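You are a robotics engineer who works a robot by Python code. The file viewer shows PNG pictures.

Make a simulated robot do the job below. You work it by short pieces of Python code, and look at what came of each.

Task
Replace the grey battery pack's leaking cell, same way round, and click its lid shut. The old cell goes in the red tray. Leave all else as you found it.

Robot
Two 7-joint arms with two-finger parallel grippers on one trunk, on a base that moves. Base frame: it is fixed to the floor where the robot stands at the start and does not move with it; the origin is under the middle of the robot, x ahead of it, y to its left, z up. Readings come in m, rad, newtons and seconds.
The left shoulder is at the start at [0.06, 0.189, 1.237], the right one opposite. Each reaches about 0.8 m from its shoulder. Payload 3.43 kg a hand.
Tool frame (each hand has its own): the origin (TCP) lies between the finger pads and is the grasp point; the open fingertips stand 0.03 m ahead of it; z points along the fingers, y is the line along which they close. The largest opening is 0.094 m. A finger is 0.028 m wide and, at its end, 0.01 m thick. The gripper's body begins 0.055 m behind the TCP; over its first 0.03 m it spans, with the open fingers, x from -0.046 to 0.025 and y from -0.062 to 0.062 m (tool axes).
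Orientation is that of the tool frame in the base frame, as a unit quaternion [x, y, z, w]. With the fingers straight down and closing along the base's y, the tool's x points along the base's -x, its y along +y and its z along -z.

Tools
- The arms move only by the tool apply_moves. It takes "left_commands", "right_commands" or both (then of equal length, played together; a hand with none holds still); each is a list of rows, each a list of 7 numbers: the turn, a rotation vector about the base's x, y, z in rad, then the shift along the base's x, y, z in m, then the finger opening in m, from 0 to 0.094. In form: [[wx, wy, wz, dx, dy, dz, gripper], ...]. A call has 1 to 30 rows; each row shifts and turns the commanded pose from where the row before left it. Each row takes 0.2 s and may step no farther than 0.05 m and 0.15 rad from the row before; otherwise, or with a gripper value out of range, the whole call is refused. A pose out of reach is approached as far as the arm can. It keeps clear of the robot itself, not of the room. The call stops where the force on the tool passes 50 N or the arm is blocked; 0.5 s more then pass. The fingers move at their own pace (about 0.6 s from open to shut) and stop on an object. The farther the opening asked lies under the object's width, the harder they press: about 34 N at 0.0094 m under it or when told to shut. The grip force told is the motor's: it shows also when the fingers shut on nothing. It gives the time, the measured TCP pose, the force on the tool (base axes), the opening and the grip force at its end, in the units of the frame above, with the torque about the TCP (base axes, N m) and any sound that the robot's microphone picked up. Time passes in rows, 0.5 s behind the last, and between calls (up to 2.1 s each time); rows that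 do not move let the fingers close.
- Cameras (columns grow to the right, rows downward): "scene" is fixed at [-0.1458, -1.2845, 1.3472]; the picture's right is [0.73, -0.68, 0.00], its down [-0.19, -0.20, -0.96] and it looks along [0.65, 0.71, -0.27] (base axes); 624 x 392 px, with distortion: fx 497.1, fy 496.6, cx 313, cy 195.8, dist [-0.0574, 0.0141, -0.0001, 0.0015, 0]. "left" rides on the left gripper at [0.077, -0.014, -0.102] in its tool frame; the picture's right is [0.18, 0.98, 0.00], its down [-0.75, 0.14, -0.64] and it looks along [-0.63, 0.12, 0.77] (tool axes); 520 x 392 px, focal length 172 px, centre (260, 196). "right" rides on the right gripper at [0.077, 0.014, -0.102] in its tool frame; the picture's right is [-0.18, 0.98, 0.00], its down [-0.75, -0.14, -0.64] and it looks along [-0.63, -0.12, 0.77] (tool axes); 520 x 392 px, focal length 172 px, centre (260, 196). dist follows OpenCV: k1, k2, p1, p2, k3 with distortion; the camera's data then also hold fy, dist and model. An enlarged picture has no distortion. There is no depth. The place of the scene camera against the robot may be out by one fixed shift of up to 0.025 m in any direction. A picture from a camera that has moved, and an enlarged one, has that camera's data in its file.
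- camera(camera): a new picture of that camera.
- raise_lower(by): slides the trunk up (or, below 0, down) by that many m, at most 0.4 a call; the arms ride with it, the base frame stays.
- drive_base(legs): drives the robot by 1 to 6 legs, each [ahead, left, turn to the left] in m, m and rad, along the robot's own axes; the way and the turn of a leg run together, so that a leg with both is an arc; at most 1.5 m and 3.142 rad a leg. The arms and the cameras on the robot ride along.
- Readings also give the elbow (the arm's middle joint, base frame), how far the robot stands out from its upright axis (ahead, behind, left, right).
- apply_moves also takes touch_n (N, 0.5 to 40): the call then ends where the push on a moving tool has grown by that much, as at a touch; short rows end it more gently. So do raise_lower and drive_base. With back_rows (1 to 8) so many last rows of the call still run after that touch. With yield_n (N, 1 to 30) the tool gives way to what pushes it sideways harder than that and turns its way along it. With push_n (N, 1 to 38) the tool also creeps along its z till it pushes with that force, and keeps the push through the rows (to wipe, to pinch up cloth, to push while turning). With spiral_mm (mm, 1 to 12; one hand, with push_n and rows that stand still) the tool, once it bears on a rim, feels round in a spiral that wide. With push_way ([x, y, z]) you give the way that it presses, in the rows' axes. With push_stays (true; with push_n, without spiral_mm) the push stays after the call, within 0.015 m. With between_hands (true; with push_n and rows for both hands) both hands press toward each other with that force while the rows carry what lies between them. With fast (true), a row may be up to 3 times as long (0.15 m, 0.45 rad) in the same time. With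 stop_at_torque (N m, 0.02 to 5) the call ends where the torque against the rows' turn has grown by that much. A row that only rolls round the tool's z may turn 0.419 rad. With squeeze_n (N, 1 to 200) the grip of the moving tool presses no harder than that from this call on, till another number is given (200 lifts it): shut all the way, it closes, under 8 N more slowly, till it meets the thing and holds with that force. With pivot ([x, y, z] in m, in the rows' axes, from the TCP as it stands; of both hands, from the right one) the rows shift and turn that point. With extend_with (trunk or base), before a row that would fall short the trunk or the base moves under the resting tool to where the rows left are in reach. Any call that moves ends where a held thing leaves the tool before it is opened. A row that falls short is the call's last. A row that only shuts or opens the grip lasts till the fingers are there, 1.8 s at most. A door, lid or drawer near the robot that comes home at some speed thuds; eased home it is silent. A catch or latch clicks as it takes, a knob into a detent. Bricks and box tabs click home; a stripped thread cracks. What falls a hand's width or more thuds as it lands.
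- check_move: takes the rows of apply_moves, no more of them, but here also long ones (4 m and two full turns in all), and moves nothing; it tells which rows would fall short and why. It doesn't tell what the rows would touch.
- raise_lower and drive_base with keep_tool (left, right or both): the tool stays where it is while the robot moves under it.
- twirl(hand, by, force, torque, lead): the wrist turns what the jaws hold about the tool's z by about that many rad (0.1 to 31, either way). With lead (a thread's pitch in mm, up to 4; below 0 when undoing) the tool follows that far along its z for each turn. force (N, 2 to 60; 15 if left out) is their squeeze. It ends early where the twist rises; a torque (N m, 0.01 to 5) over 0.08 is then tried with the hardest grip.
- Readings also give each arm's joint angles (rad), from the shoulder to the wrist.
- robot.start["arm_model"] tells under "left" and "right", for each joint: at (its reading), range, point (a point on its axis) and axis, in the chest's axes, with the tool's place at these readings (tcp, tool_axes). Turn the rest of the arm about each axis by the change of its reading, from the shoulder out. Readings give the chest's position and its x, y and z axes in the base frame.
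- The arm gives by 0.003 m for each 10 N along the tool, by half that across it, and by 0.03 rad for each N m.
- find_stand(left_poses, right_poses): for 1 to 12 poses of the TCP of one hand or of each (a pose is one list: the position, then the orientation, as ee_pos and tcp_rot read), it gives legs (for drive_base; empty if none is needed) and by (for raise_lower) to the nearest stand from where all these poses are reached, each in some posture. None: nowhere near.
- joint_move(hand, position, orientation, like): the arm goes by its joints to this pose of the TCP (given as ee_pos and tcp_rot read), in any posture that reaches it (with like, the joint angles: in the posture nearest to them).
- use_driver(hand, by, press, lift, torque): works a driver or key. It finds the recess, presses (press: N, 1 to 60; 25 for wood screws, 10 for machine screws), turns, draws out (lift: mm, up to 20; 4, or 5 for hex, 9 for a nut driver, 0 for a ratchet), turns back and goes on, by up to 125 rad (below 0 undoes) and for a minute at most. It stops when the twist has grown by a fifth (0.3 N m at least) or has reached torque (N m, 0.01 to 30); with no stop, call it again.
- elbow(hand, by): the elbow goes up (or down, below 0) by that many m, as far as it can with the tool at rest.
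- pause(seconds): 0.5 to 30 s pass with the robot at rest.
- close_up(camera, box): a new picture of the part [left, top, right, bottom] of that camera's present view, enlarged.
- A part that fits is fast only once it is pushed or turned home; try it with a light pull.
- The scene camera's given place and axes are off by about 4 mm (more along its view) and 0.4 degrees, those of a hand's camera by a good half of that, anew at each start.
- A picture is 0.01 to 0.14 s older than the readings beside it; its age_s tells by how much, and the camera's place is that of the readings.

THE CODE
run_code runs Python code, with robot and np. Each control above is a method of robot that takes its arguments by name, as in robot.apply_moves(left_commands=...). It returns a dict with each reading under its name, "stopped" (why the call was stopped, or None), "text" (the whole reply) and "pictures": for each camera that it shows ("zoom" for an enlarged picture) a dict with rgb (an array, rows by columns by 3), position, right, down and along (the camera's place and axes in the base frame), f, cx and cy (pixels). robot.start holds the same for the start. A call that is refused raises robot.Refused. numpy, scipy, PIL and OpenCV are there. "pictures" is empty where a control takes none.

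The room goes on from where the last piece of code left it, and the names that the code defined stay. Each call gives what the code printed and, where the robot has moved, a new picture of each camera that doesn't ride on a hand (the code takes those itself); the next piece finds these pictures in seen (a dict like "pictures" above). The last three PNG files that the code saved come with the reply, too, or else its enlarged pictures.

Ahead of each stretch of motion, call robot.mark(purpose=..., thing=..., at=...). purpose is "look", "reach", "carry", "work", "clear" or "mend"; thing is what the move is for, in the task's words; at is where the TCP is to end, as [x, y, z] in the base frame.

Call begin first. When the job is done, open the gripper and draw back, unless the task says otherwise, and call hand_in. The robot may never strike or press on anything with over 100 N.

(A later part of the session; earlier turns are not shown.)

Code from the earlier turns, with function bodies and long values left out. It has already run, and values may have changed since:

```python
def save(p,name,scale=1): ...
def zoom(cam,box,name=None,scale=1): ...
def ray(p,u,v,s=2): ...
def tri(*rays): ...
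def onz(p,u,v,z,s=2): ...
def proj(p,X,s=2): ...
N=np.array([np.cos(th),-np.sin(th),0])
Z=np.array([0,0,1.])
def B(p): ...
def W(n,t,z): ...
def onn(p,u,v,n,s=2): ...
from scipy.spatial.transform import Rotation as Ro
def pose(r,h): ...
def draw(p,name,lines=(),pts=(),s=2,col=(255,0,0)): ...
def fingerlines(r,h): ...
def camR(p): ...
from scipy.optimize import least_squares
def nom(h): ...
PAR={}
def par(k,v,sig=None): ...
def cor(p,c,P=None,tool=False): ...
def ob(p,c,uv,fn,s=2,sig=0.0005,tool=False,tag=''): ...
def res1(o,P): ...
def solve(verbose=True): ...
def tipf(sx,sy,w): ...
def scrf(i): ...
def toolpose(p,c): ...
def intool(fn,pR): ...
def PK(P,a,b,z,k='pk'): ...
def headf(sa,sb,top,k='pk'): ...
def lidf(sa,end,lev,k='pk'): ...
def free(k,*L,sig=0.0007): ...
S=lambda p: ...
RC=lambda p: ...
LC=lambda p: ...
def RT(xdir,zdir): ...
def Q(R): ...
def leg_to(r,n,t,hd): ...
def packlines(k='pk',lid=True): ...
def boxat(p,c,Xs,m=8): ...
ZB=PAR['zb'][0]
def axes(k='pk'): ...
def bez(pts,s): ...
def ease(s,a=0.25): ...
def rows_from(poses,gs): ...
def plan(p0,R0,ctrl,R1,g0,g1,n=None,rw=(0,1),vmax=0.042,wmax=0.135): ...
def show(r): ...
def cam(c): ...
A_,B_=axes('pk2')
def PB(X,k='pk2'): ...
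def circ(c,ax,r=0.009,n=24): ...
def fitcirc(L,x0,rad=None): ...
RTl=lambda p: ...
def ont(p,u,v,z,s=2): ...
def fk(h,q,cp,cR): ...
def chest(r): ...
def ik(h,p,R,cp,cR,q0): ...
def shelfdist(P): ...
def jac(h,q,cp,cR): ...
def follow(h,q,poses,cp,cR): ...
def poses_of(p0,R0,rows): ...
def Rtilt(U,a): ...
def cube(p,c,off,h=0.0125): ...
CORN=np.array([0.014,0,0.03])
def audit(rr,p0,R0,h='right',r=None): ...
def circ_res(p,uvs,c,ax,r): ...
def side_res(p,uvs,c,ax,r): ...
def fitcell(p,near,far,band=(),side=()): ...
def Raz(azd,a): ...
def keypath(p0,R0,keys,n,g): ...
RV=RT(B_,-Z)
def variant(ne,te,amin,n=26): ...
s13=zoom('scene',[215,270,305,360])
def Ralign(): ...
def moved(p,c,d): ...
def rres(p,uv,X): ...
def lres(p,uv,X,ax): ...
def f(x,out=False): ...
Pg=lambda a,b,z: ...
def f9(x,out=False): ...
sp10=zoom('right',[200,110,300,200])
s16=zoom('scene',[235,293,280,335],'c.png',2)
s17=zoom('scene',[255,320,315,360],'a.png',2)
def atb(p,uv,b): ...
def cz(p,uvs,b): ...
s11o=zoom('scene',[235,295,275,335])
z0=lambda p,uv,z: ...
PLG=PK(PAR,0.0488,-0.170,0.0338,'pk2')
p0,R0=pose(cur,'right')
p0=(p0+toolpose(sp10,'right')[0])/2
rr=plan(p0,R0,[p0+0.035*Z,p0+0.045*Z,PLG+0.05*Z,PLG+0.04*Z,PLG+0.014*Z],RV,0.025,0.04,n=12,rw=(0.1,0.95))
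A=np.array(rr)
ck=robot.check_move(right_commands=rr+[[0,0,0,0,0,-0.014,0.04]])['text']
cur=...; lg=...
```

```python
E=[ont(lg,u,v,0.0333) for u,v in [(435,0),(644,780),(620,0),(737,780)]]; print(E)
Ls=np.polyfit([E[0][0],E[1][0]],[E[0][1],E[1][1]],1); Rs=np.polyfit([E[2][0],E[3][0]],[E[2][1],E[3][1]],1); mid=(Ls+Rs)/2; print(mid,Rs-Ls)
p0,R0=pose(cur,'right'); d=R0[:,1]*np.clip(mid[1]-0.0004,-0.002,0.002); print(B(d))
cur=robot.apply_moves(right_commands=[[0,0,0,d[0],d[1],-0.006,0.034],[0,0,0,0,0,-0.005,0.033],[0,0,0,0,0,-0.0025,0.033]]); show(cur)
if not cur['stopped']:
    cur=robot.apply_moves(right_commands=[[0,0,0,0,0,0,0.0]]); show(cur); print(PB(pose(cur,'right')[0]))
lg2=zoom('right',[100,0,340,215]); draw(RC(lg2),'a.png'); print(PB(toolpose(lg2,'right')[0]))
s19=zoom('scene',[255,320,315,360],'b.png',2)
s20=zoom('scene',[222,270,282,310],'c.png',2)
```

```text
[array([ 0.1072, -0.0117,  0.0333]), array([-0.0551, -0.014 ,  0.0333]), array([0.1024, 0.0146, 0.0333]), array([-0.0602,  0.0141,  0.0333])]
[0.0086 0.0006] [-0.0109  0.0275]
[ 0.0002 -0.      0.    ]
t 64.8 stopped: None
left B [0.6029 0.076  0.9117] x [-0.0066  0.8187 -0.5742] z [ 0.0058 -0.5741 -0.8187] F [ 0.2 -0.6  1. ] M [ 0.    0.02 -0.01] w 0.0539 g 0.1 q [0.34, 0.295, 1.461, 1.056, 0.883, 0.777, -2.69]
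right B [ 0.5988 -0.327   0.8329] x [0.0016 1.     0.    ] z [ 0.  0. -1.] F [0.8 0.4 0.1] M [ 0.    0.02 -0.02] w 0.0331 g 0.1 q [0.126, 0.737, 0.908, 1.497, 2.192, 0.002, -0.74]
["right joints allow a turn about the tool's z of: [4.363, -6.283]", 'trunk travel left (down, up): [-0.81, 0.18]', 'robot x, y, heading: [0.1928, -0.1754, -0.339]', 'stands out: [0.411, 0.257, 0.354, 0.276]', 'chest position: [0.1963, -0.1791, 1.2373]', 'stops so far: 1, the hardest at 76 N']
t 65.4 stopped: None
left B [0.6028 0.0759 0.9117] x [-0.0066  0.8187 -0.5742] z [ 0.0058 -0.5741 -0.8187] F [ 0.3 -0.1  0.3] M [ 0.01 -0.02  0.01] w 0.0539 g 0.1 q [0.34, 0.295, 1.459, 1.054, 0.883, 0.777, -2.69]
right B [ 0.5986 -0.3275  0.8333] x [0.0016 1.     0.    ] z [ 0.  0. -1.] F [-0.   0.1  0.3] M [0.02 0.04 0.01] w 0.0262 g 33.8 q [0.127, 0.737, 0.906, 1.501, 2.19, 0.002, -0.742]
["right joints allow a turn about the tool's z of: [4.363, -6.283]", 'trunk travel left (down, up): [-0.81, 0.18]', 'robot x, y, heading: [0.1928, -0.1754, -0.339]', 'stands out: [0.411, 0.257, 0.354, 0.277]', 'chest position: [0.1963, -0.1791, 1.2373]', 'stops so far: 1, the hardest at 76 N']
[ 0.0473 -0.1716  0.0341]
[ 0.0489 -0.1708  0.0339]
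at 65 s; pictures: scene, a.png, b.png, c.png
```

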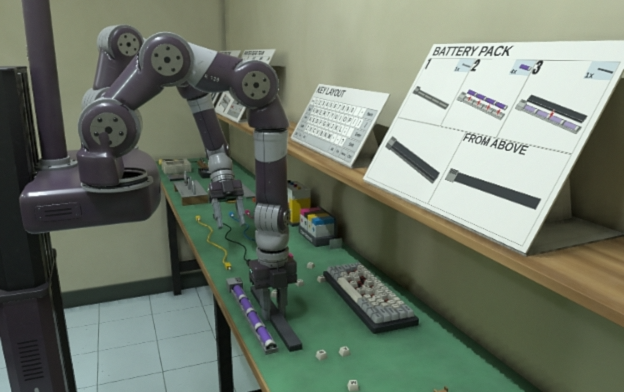

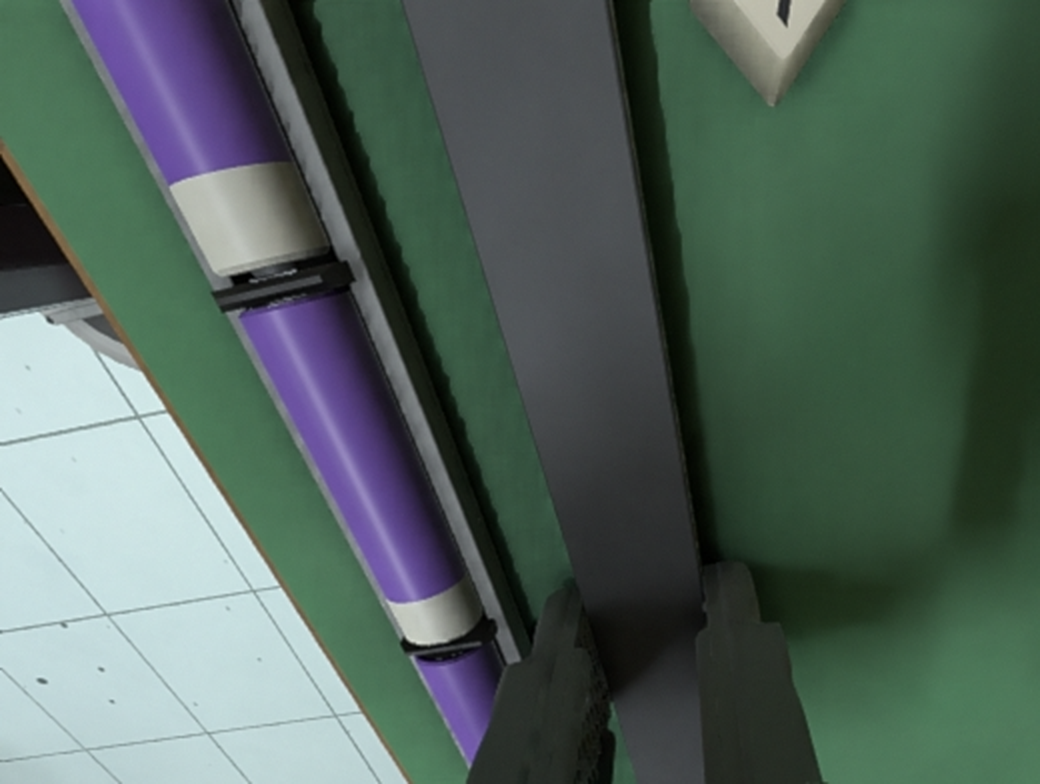

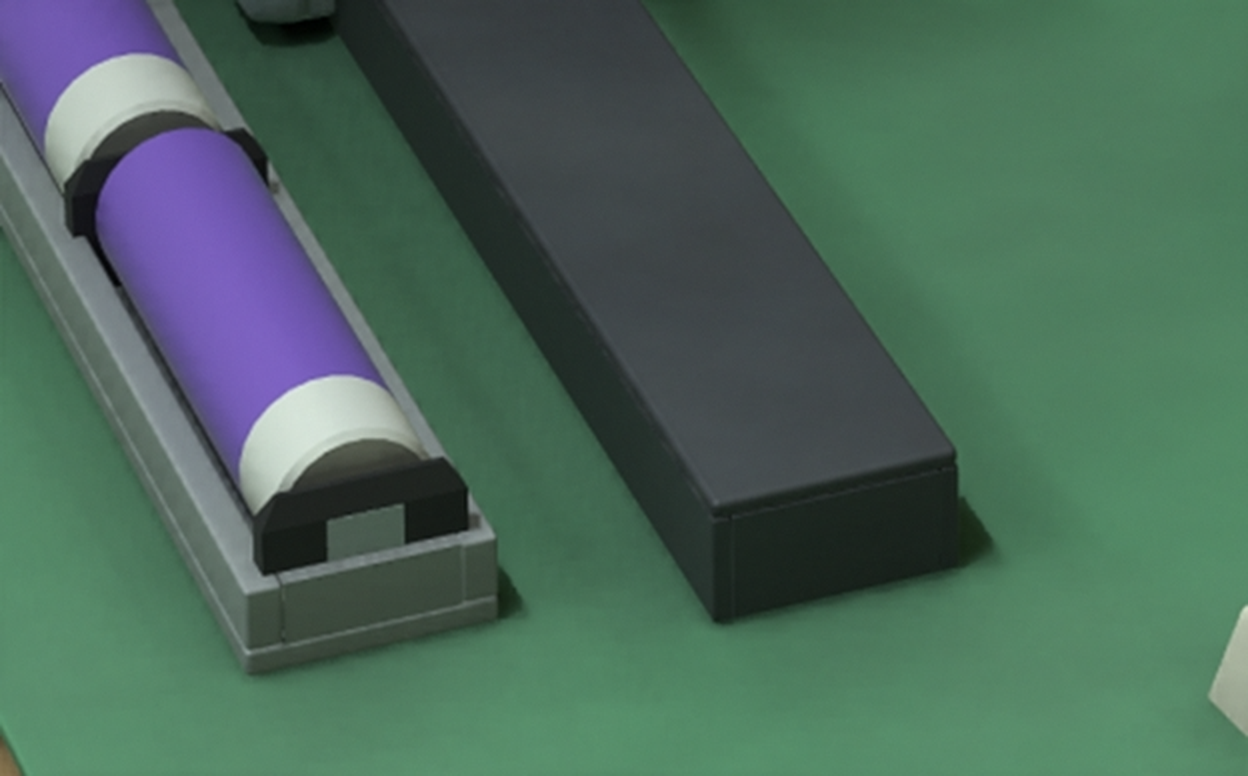

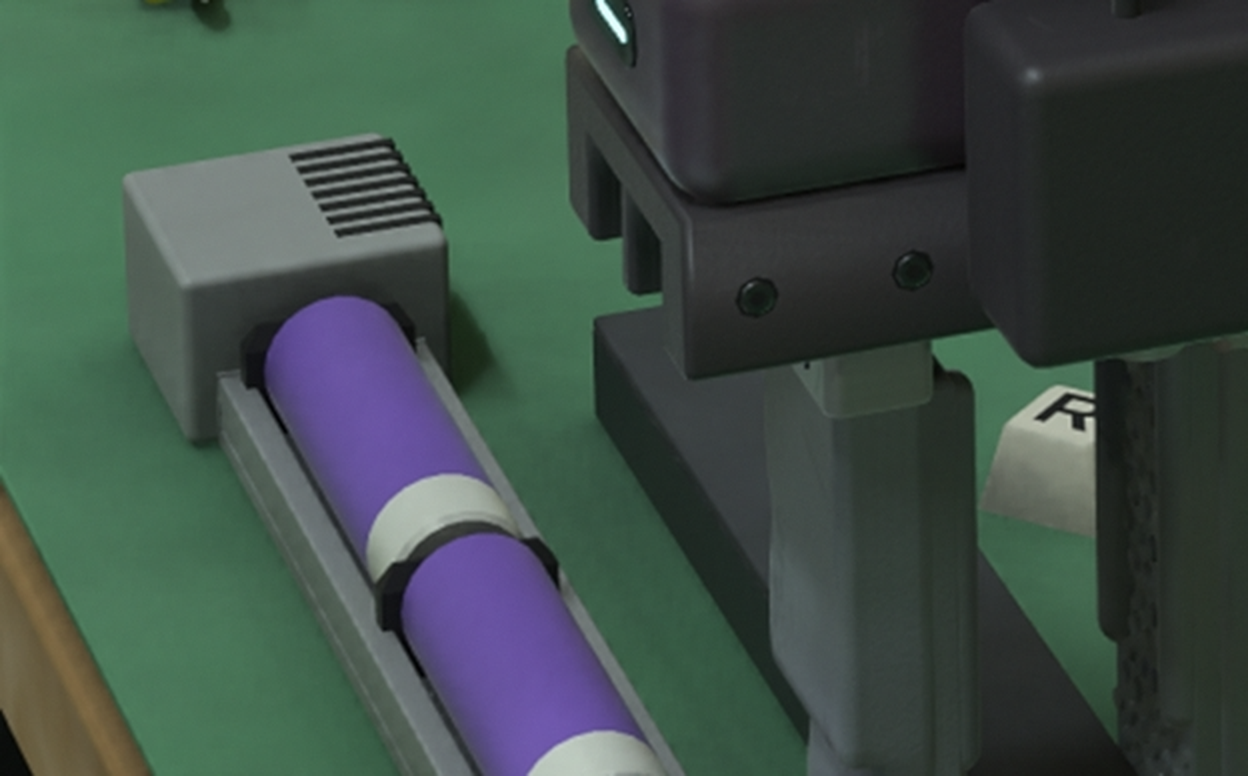

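```python
lt=(z0(s19,(715,623),0)+z0(s19,(958,567),0)+z0(s19,(712,508),.0134)+z0(s19,(956,453),.0134))/4
lh=(z0(s20,(593,319),.0134)+z0(s20,(597,413),0))/2+[0.0133,0,0]
ct=(z0(s19,(248,674),0)+z0(s19,(498,617),0)+z0(s19,(246,592),.0097)+z0(s19,(497,538),.0097))/4
ch=(z0(s20,(218,375),.0097)+z0(s20,(425,338),.0097))/2
print(lt,lh,ct,ch)
yaw=lambda t,h:(h[0]-t[0])/(h[1]-t[1])
dyaw=yaw(ct,ch)-yaw(lt,lh); dab=((ct+ch)-(lt+lh))/2; print(dyaw,dab,ct[1]-lt[1])
dab[1]=ct[1]-lt[1]
p0,R0=pose(cur,'right'); PLID0=p0.copy()
R1=Ro.from_rotvec([0,0,-dyaw]).as_matrix()@R0
PSEAT=p0+dab[0]*A_+dab[1]*B_+0.0097*Z
PHV=PSEAT+0.016*Z
rr=plan(p0,R0,[p0+0.025*Z,p0+0.045*Z,PHV+0.018*Z,PHV+0.01*Z,PHV],R1,0,0,n=10)
print(np.array([PB(p)-PB(p0) for p,R in poses_of(p0,R0,rr)]))
robot.mark(purpose='carry',thing="battery pack's lid onto the pack",at=PSEAT.tolist())
cur=robot.apply_moves(right_commands=rr); show(cur); print(PB(pose(cur,'right')[0]),PB(PHV))
lg3=zoom('right',[180,0,340,215]); draw(RC(lg3),'a.png'); print(PB(toolpose(lg3,'right')[0]))
def lidbox(dz):
    C=lambda e,sa,z:PK(PAR,e[0]+sa*0.0133,e[1],z+dz,'pk2'); h=np.array([ch[0],ct[1]+0.2814])
    return [[C(ct,-1,z),C(ct,1,z),C(h,1,z),C(h,-1,z),C(ct,-1,z)] for z in (0.0097,0.0231)]
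s21=zoom('scene',[240,315,300,358]); draw(S(s21),'b.png',lidbox(0.016))
s22=zoom('scene',[215,265,275,305]); draw(S(s22),'c.png',lidbox(0.016))
```

```text
[ 0.0466 -0.3103  0.0066] [ 0.0471 -0.0282  0.0066] [-0.0002 -0.3009  0.0048] [ 0.0009 -0.0182  0.0096]
0.001951410662969734 [-0.0465  0.0097  0.0006] 0.009432683824217691
[[-0.      0.      0.0033]
 [-0.0005  0.0001  0.0126]
 [-0.004   0.0008  0.0248]
 [-0.0122  0.0025  0.0336]
 [-0.0233  0.0047  0.038 ]
 [-0.0344  0.007   0.0384]
 [-0.0425  0.0086  0.0356]
 [-0.046   0.0093  0.0307]
 [-0.0465  0.0094  0.027 ]
 [-0.0465  0.0094  0.0257]]
t 67.6 stopped: None
left B [0.6029 0.076  0.9117] x [-0.0066  0.8187 -0.5742] z [ 0.0058 -0.5741 -0.8187] F [-0.5 -0.1  0.3] M [ 0.    0.02 -0.01] w 0.0539 g 0.0 q [0.34, 0.297, 1.459, 1.054, 0.883, 0.777, -2.688]
right B [ 0.5524 -0.3165  0.8591] x [0.0016 1.     0.    ] z [ 0.  0. -1.] F [-0.8 -0.2 -0.7] M [-0.    0.01  0.  ] w 0.0262 g 34.5 q [0.112, 0.393, 1.265, 1.484, 2.168, 0.002, -0.703]
["right joints allow a turn about the tool's z of: [4.363, -6.283]", 'trunk travel left (down, up): [-0.81, 0.18]', 'robot x, y, heading: [0.1928, -0.1754, -0.339]', 'stands out: [0.41, 0.257, 0.354, 0.267]', 'chest position: [0.1961, -0.1791, 1.2373]', 'stops so far: 1, the hardest at 76 N']
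[ 0.001  -0.1607  0.0599] [ 0.0007 -0.1622  0.0598]
[ 0.0026 -0.1623  0.06  ]
at 68 s; pictures: scene, a.png, b.png, c.png
```

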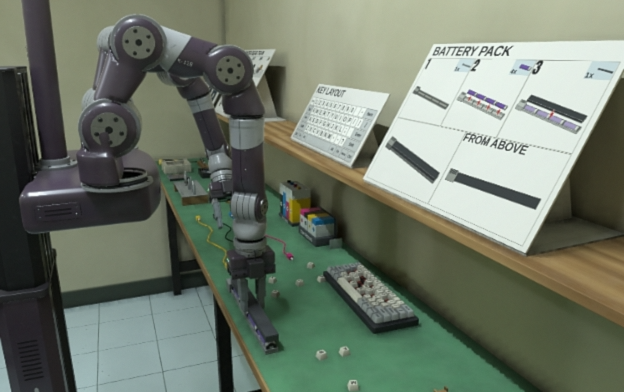

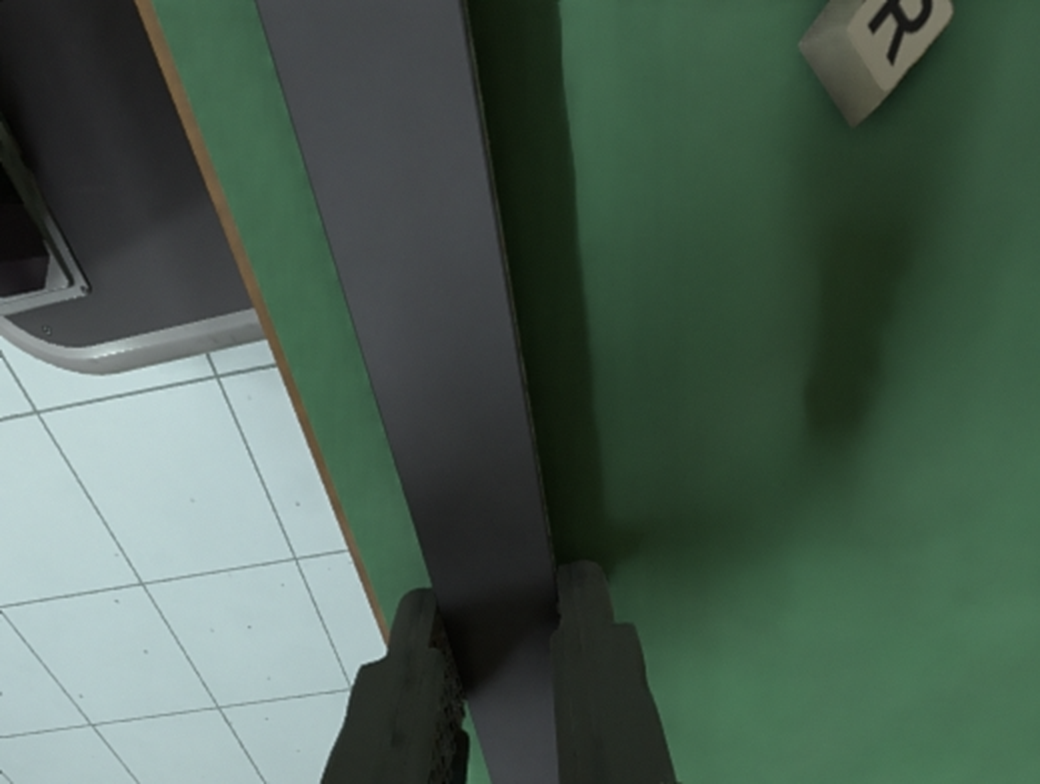

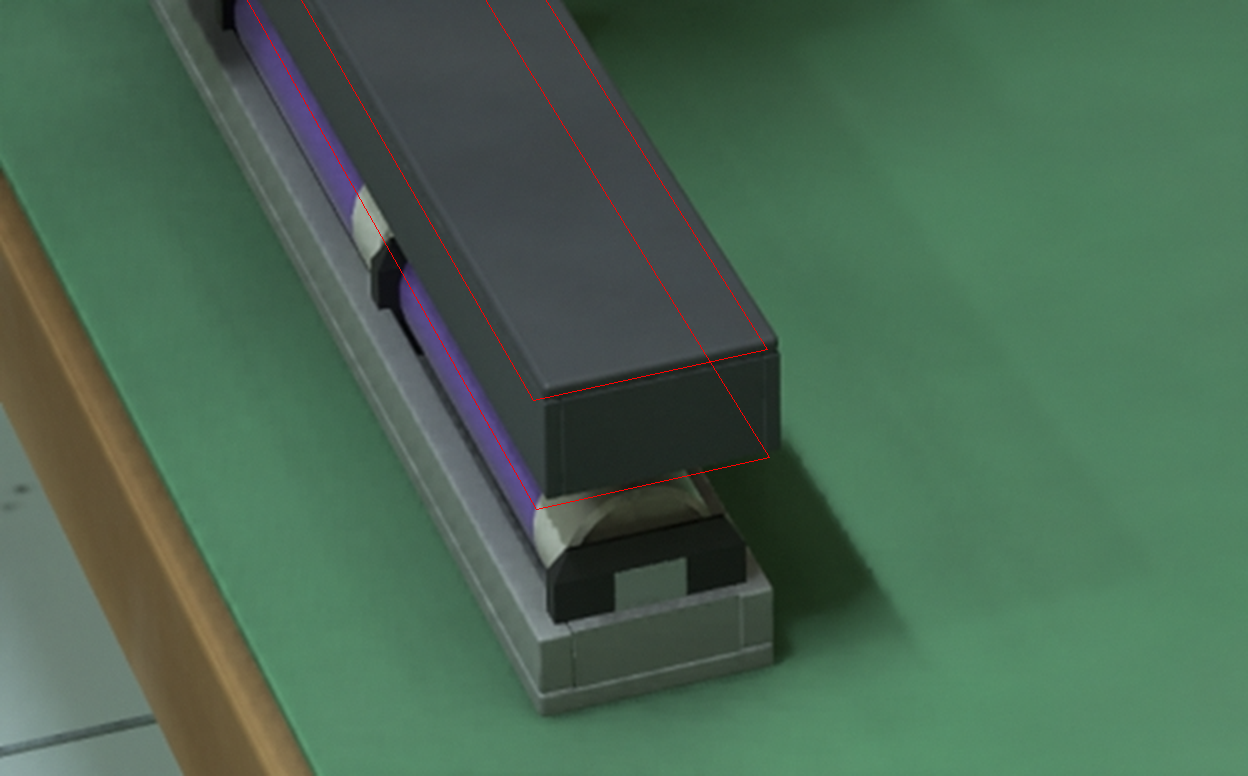

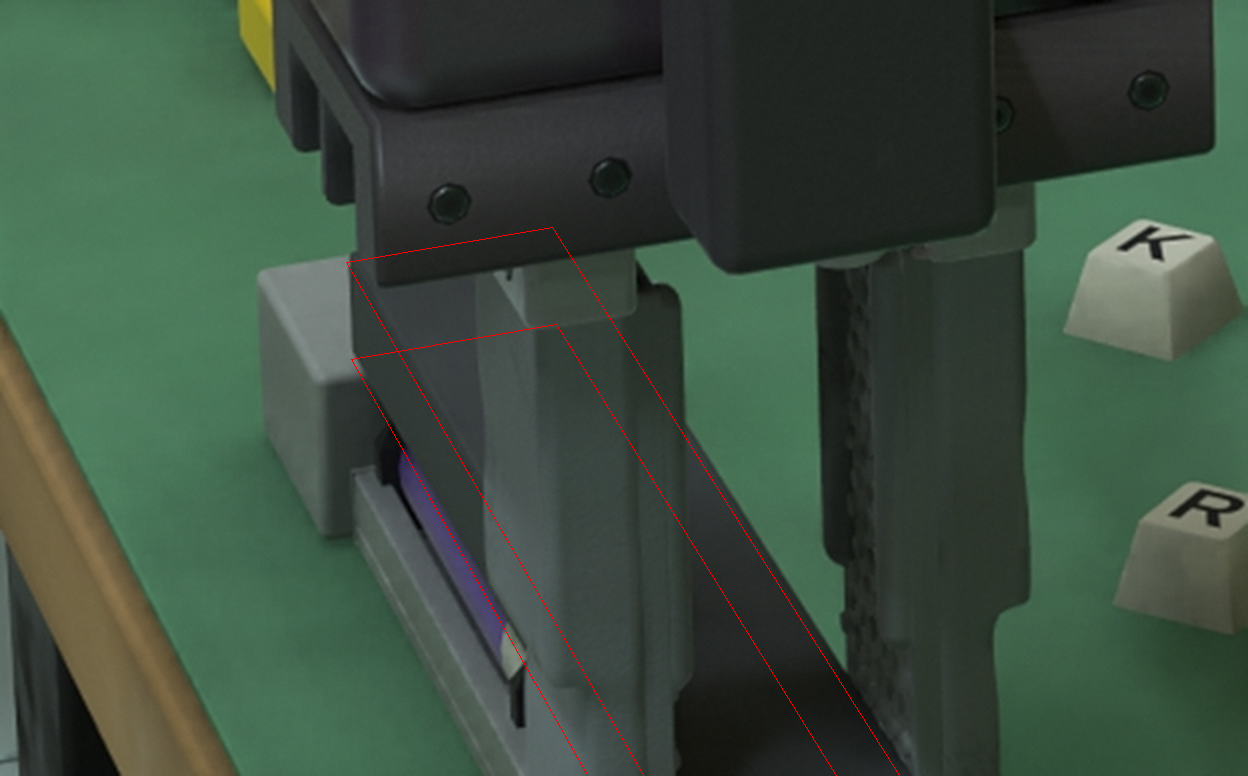

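```python
k2=ont(lg2,772,106,0.0333); 
for dz in (0.0255,0.0265): k3=ont(lg3,853,126,0.0333+dz); print('tool moved (b,a)',(k2-k3)[:2])
cp,cRn=chest(cur)
fa=fk('right',[0.127,0.737,0.906,1.501,2.19,0.002,-0.742],cp,cRn)[0]; fb=fk('right',cur['right_joint angles'],cp,cRn)[0]; print('fk',PB(fb)-PB(fa))
for dz in (0.0257,0.0262,0.0267):
    t_=(z0(s21,(545,499),dz)+z0(s21,(780,447),dz)+z0(s21,(542,388),dz+.0134)+z0(s21,(777,338),dz+.0134))/4
    h_=(z0(s22,(350,255),dz+.0134)+z0(s22,(354,352),dz))/2+[0.0133,0,0]
    print(dz,(t_-ct)[:2],h_[:2]-[ch[0],ct[1]+0.282])
p=cam('left'); bx=boxat(p,'left',[PK(PAR,a,b,z,'pk2') for a in (-.02,.02) for b in (-.03,.02) for z in (0,0.045)]); print(bx)
lz=zoom('left',bx); draw(LC(lz),'a.png',packlines('pk2')[:1]+lidbox(0.016))
```

```text
tool moved (b,a) [ 0.0088 -0.0452]
tool moved (b,a) [ 0.0089 -0.0456]
fk [-0.0449  0.0093  0.0268]
0.0257 [0.0017 0.0018] [0.0009 0.0015]
0.0262 [0.0014 0.001 ] [0.0007 0.0005]
0.0267 [0.0012 0.0002] [ 0.0005 -0.0006]
[204, 152, 243, 198]
at 68 s; pictures: a.png
```

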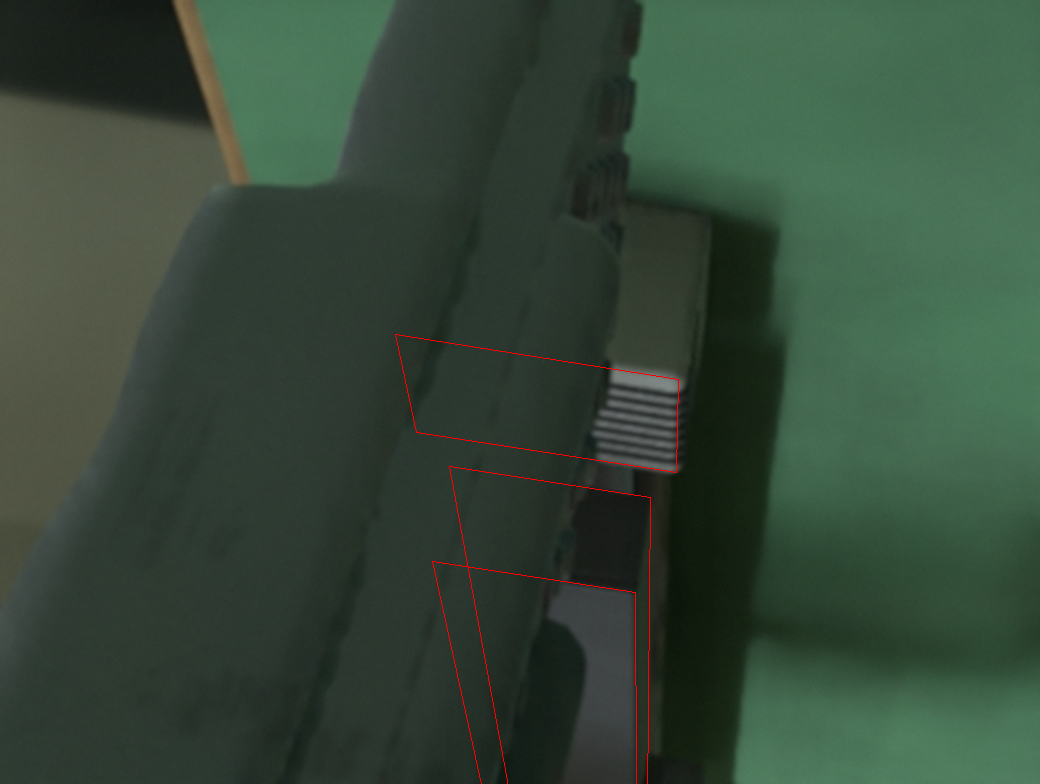

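```python
d=-0.00085*A_
cur=robot.apply_moves(right_commands=[[0,0,-0.0025,d[0],d[1],-0.004,0.0],[0,0,0,0,0,-0.004,0.0]]+[[0,0,0,0,0,-0.002,0.0]]*6,touch_n=3); show(cur); print(PB(pose(cur,'right')[0]),PB(PSEAT))
s21=zoom('scene',[240,320,300,360]); draw(S(s21),'b.png',lidbox(0.0))
s22=zoom('scene',[215,265,275,305]); draw(S(s22),'c.png')
lz=zoom('left',bx,'a.png',2)
```

```text
t 69.5 stopped: stopped in row 7 (right hand): the force on the tool changed by as much as was asked; the commanded pose now lies on the row's line, as far along as the tool got
left B [0.6029 0.0759 0.9117] x [-0.0066  0.8187 -0.5742] z [ 0.0058 -0.5741 -0.8187] F [-0.4  0.2  0.2] M [-0.   -0.02  0.  ] w 0.0539 g 0.0 q [0.34, 0.297, 1.459, 1.054, 0.883, 0.777, -2.69]
right B [ 0.5514 -0.3181  0.8446] x [0.0016 1.     0.    ] z [ 0.  0. -1.] F [ 0.1  0.1 -0.3] M [ 0.01 -0.02 -0.01] w 0.0262 g 34.1 q [0.112, 0.419, 1.328, 1.395, 2.159, 0.002, -0.695]
["right joints allow a turn about the tool's z of: [4.363, -6.283]", 'trunk travel left (down, up): [-0.81, 0.18]', 'robot x, y, heading: [0.1928, -0.1754, -0.339]', 'stands out: [0.41, 0.257, 0.354, 0.267]', 'chest position: [0.1961, -0.1791, 1.2373]', 'stops so far: 1, the hardest at 76 N', "stopped in row 7 (right hand): the force on the tool changed by as much as was asked; the commanded pose now lies on the row's line, as far along as the tool got"]
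[ 0.     -0.1624  0.0454] [ 0.0007 -0.1622  0.0438]
at 70 s; pictures: scene, b.png, c.png, a.png
```

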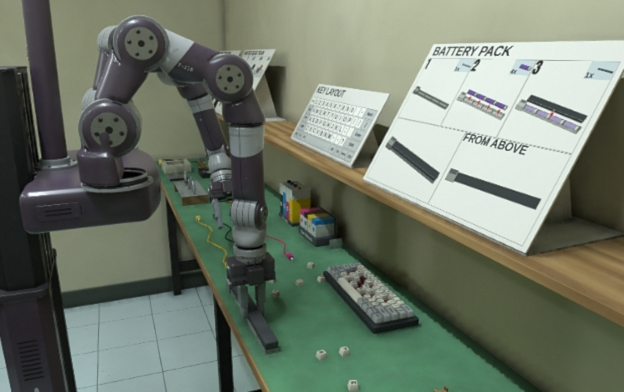

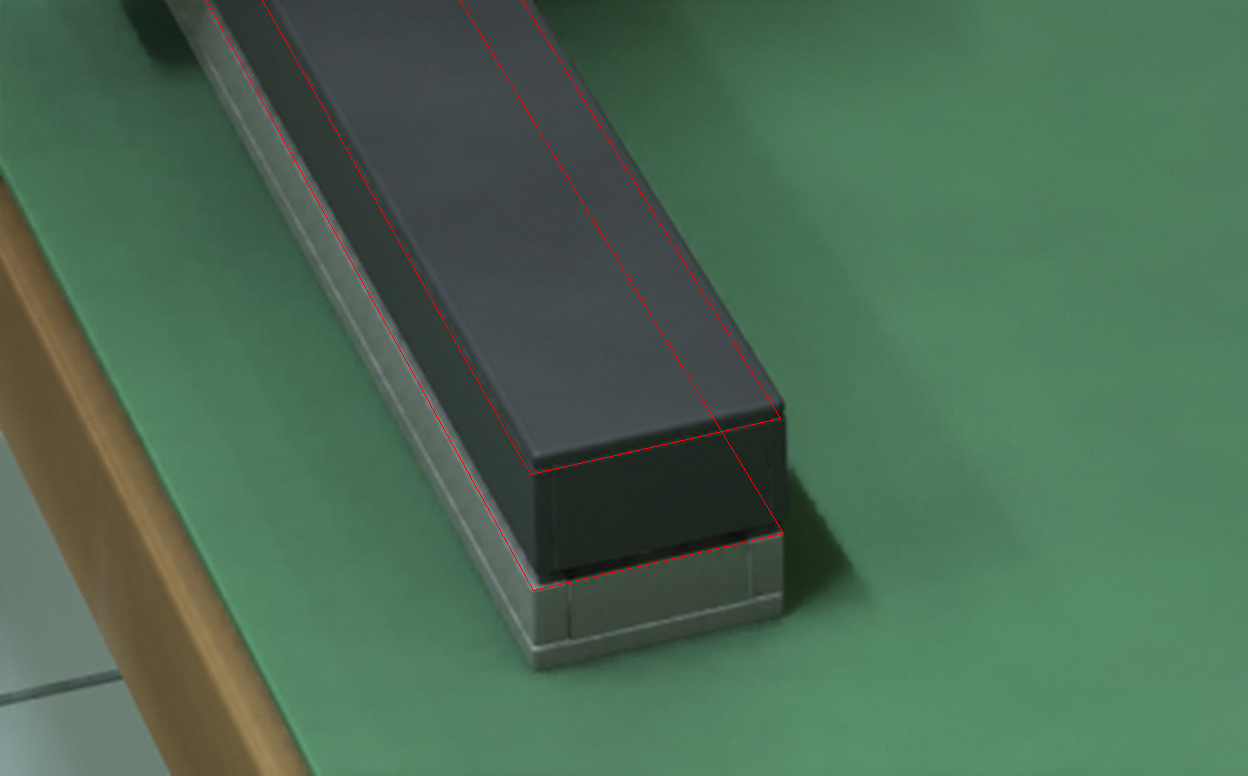

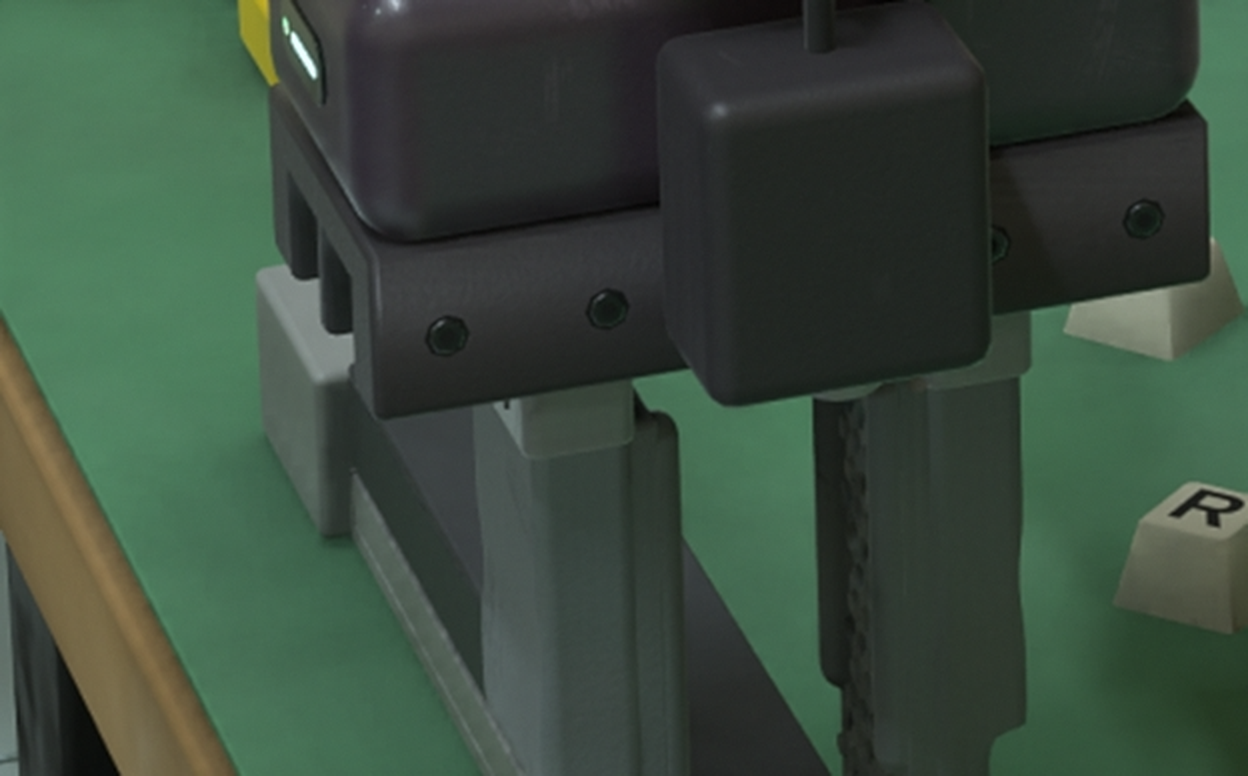

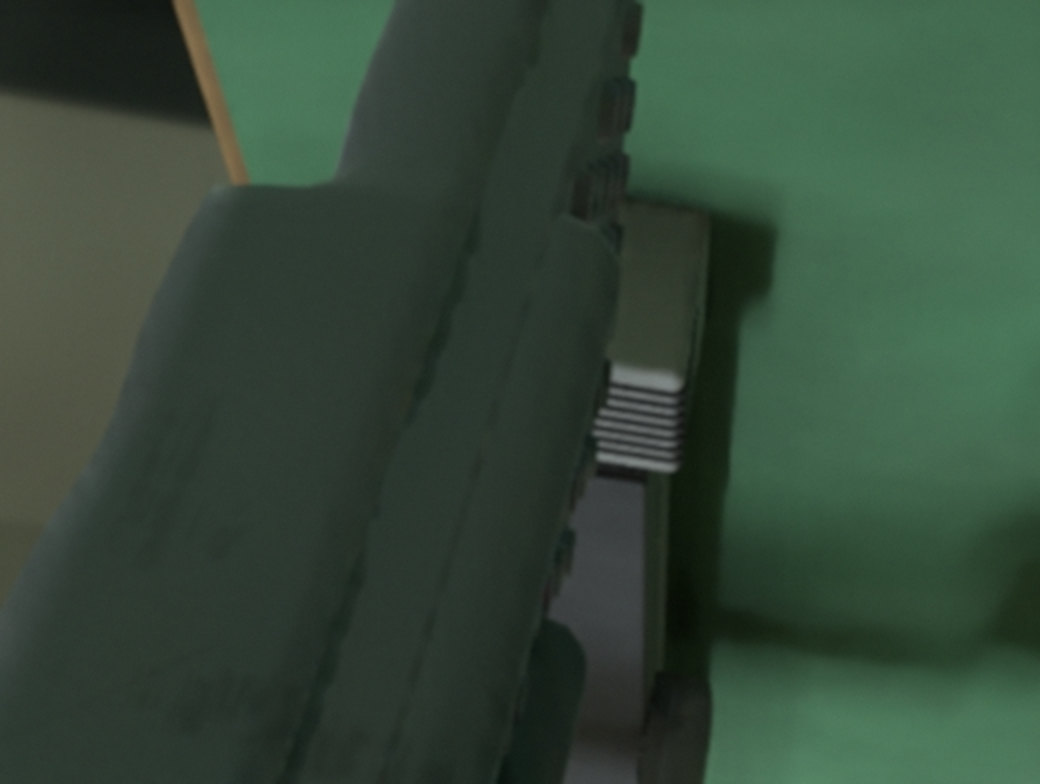

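```python
robot.mark(purpose='work',thing="battery pack's lid: click it shut",at=PSEAT.tolist())
cur=robot.apply_moves(right_commands=[[0,0,0,0,0,-0.0012,0.0]]*8,touch_n=24); show(cur); print(PB(pose(cur,'right')[0]),PB(PSEAT))
s21=zoom('scene',[240,320,300,360]); draw(S(s21),'b.png')
s22=zoom('scene',[215,265,275,305]); draw(S(s22),'c.png')
```

```text
t 71.8 stopped: stopped in row 8 (right hand): the force on the tool changed by as much as was asked; the commanded pose now lies on the row's line, as far along as the tool got
left B [0.6026 0.0762 0.9119] x [-0.0044  0.8194 -0.5732] z [ 0.0034 -0.5731 -0.8195] F [0.4 0.8 1.5] M [-0.03 -0.   -0.04] w 0.0539 g 0.0 q [0.34, 0.297, 1.459, 1.054, 0.881, 0.777, -2.688]
right B [ 0.5528 -0.3169  0.8423] x [0.0016 1.     0.0016] z [ 0.0012  0.0016 -1.    ] F [0.2 1.1 3.2] M [0.08 0.03 0.02] w 0.0262 g 34.2 q [0.112, 0.426, 1.328, 1.388, 2.152, 0.002, -0.688]
["right joints allow a turn about the tool's z of: [4.363, -6.283]", 'trunk travel left (down, up): [-0.81, 0.18]', 'robot x, y, heading: [0.1928, -0.1754, -0.339]', 'stands out: [0.409, 0.257, 0.354, 0.267]', 'chest position: [0.1957, -0.1786, 1.2371]', 'heard: snap', 'stops so far: 1, the hardest at 76 N', "stopped in row 8 (right hand): the force on the tool changed by as much as was asked; the commanded pose now lies on the row's line, as far along as the tool got"]
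[ 0.0014 -0.1611  0.0431] [ 0.0007 -0.1622  0.0438]
at 72 s; pictures: scene, b.png, c.png
```

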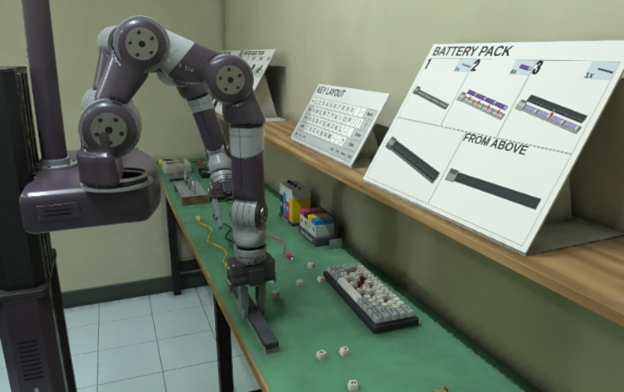

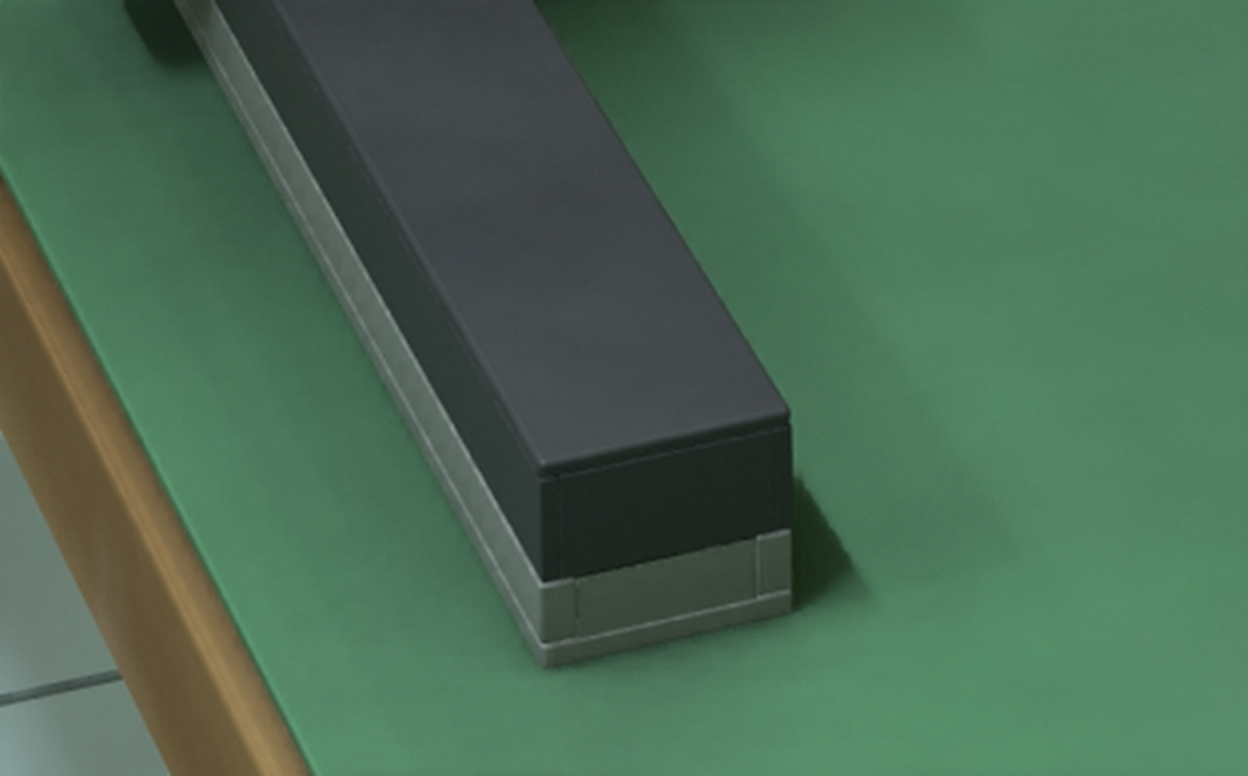

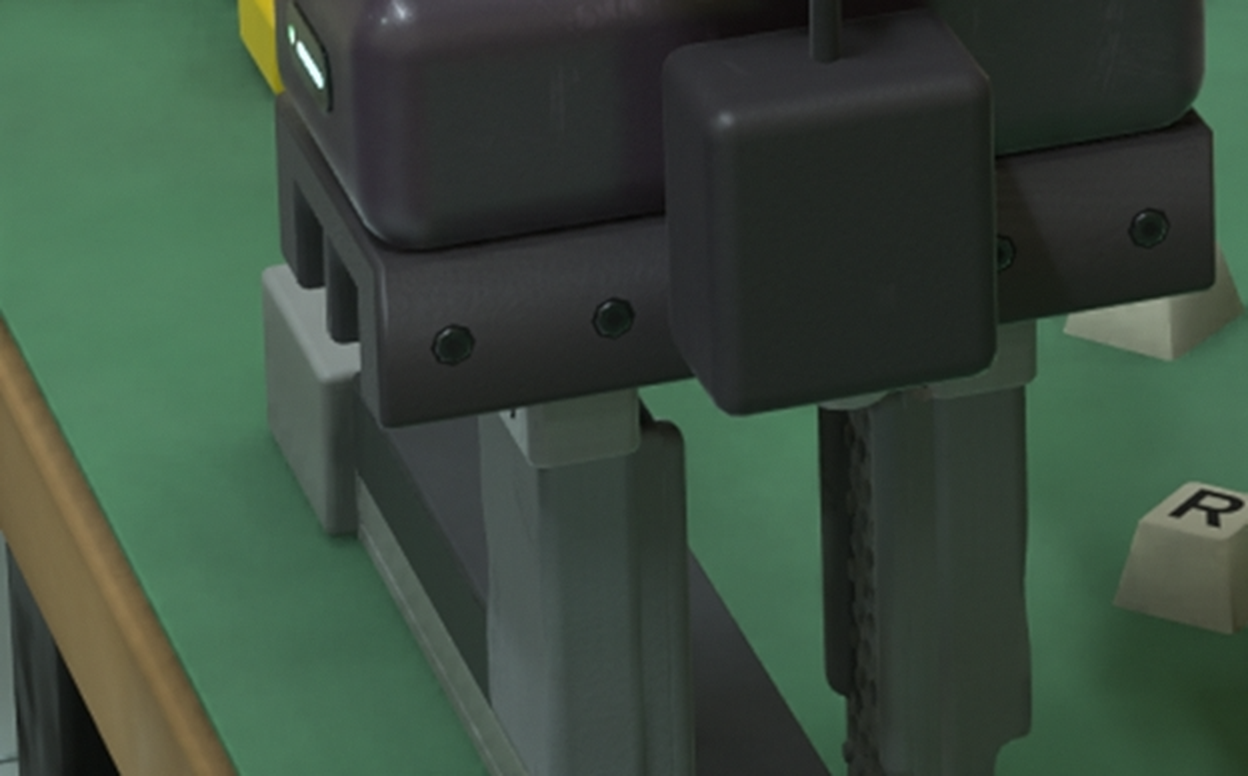

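```python
robot.mark(purpose='work',thing="battery pack's lid: light pull to check that it holds",at=(PSEAT+0.003*Z).tolist())
cur=robot.apply_moves(right_commands=[[0,0,0,0,0,0.0015,0.0]]*3); show(cur); print(PB(pose(cur,'right')[0]))
s21=zoom('scene',[240,320,300,360]); draw(S(s21),'b.png')
s22=zoom('scene',[215,265,275,305]); draw(S(s22),'c.png')
```

```text
t 72.6 stopped: None
left B [0.6028 0.0759 0.9119] x [-0.0071  0.8193 -0.5733] z [ 0.0043 -0.5733 -0.8194] F [-0.2 -0.3 -0.9] M [ 0.   -0.04 -0.02] w 0.0539 g 0.2 q [0.34, 0.295, 1.459, 1.056, 0.883, 0.777, -2.688]
right B [ 0.5527 -0.3181  0.8458] x [ 0.0016  1.     -0.0016] z [-0.0012 -0.0016 -1.    ] F [ 0.2  0.7 -3.4] M [-0.05 -0.02  0.  ] w 0.0262 g 34.1 q [0.11, 0.415, 1.321, 1.405, 2.152, 0.0, -0.684]
["right joints allow a turn about the tool's z of: [4.363, -6.283]", 'trunk travel left (down, up): [-0.81, 0.18]', 'robot x, y, heading: [0.1928, -0.1754, -0.339]', 'stands out: [0.41, 0.257, 0.354, 0.266]', 'chest position: [0.1961, -0.179, 1.2373]', 'stops so far: 1, the hardest at 76 N']
[ 0.0013 -0.1623  0.0466]
at 73 s; pictures: scene, b.png, c.png
```

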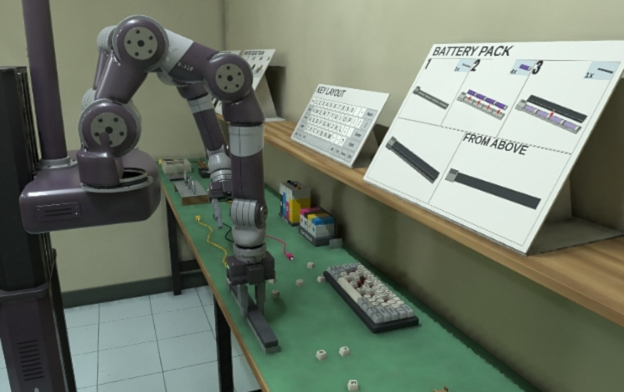

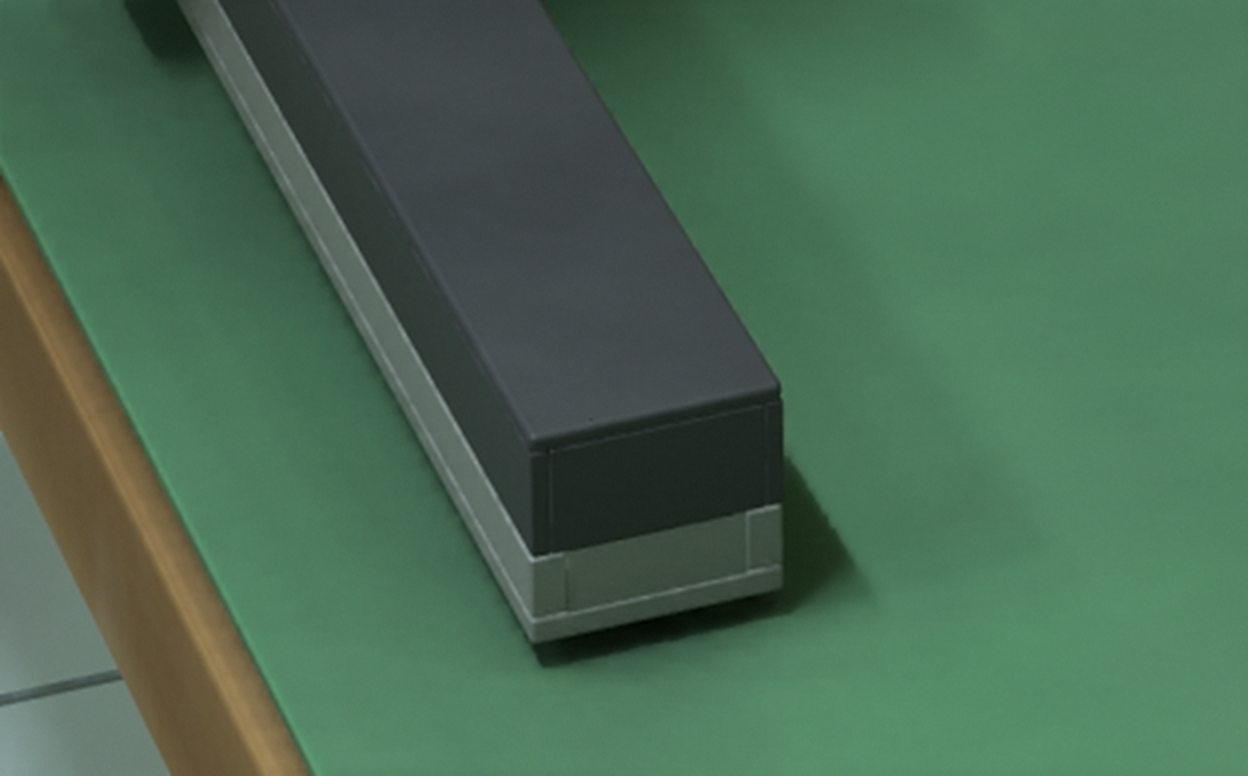

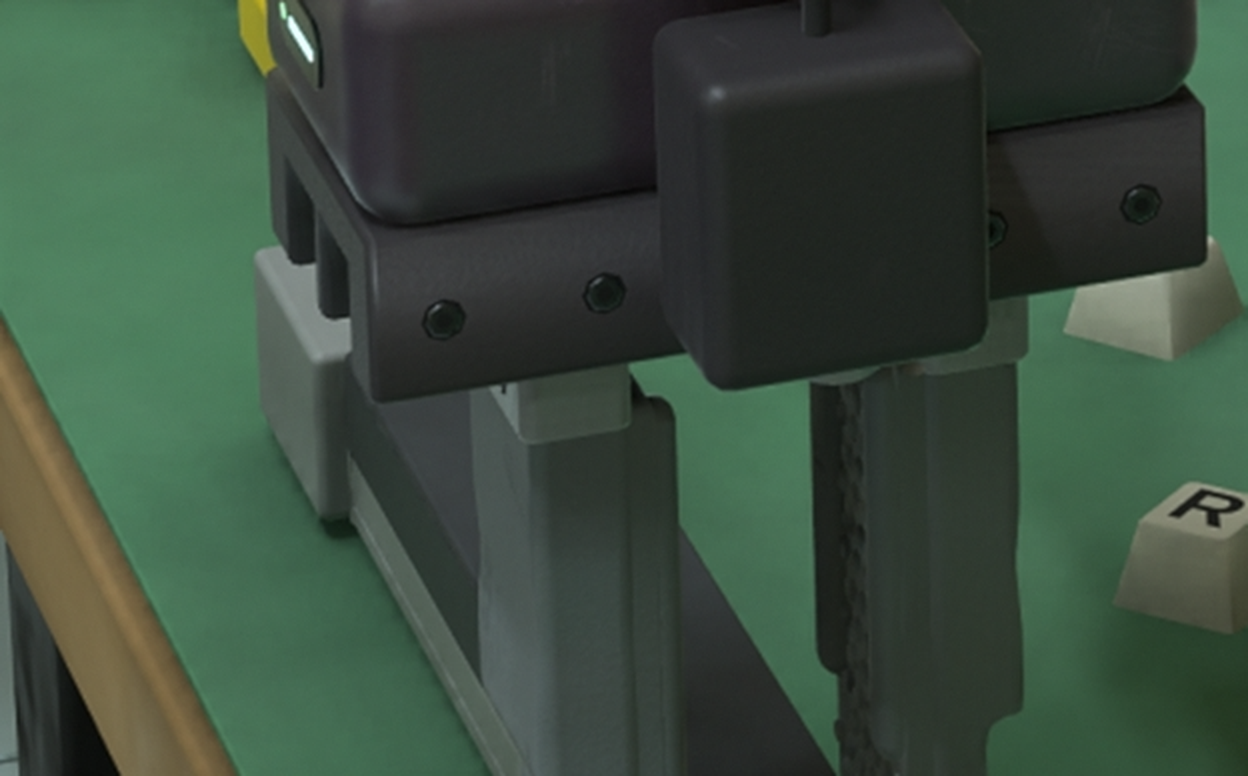

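```python
robot.mark(purpose='carry',thing="battery pack back onto the bench",at=PSEAT.tolist())
cur=robot.apply_moves(right_commands=[[0,0,0,0,0,-0.002,0.0],[0,0,0,0,0,-0.0018,0.0]]); show(cur)
p0,R0=pose(cur,'right'); PEND=p0+0.12*Z-0.01*N
rr=[[0,0,0,0,0,0,0.05]]+plan(p0,R0,[p0+0.07*Z,PEND],R0,0.05,0.08,n=6)
ck=robot.check_move(right_commands=rr)['text']; print(ck)
if ck.startswith('every') and not cur['stopped']:
    robot.mark(purpose='clear',thing="battery pack",at=PEND.tolist())
    cur=robot.apply_moves(right_commands=rr); show(cur)
s23=zoom('scene',[195,255,365,392]); draw(S(s23),'a.png')
s21=zoom('scene',[215,265,275,305]); draw(S(s21),'b.png')
p=cam('left'); bx2=boxat(p,'left',[W(n,t,z) for n in (0.57,0.8) for t in (-0.9,-0.6) for z in (0.8,0.83)],4); print(bx2)
zoom('left',bx2,'c.png',2);
```

```text
t 73.4 stopped: None
left B [0.6029 0.076  0.9118] x [-0.0071  0.8193 -0.5733] z [ 0.0043 -0.5733 -0.8194] F [0.2 0.9 0.4] M [ 0.01  0.01 -0.01] w 0.0539 g 0.1 q [0.34, 0.295, 1.459, 1.054, 0.883, 0.777, -2.69]
right B [ 0.5522 -0.3179  0.844 ] x [0.0016 1.     0.    ] z [ 0.  0. -1.] F [ 1.   0.4 -2.2] M [-0.06 -0.02 -0.03] w 0.0262 g 33.8 q [0.112, 0.422, 1.332, 1.388, 2.149, 0.002, -0.684]
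["right joints allow a turn about the tool's z of: [4.363, -6.283]", 'trunk travel left (down, up): [-0.81, 0.18]', 'robot x, y, heading: [0.1928, -0.1754, -0.339]', 'stands out: [0.41, 0.257, 0.354, 0.267]', 'chest position: [0.1962, -0.1791, 1.2373]', 'stops so far: 1, the hardest at 76 N']
every row is in reach
t 75.7 stopped: None
left B [0.6029 0.076  0.9117] x [-0.0071  0.8193 -0.5733] z [ 0.0043 -0.5733 -0.8194] F [ 0.2 -0.5 -0.1] M [-0.03 -0.02  0.02] w 0.0539 g 0.1 q [0.34, 0.297, 1.459, 1.054, 0.883, 0.777, -2.688]
right B [ 0.5423 -0.3169  0.9621] x [0.006  1.     0.0028] z [-0.0005  0.0028 -1.    ] F [-0.2  0.3 -0.1] M [ 0.01 -0.03  0.01] w 0.0805 g 0.1 q [0.117, 0.325, 0.707, 2.11, 2.096, 0.003, -0.634]
["right joints allow a turn about the tool's z of: [4.363, -6.283]", 'trunk travel left (down, up): [-0.81, 0.18]', 'robot x, y, heading: [0.1928, -0.1754, -0.339]', 'stands out: [0.41, 0.257, 0.354, 0.267]', 'chest position: [0.1961, -0.1791, 1.2373]', 'stops so far: 1, the hardest at 76 N']
[228, 202, 284, 228]
at 76 s; pictures: scene, a.png, b.png, c.png
```

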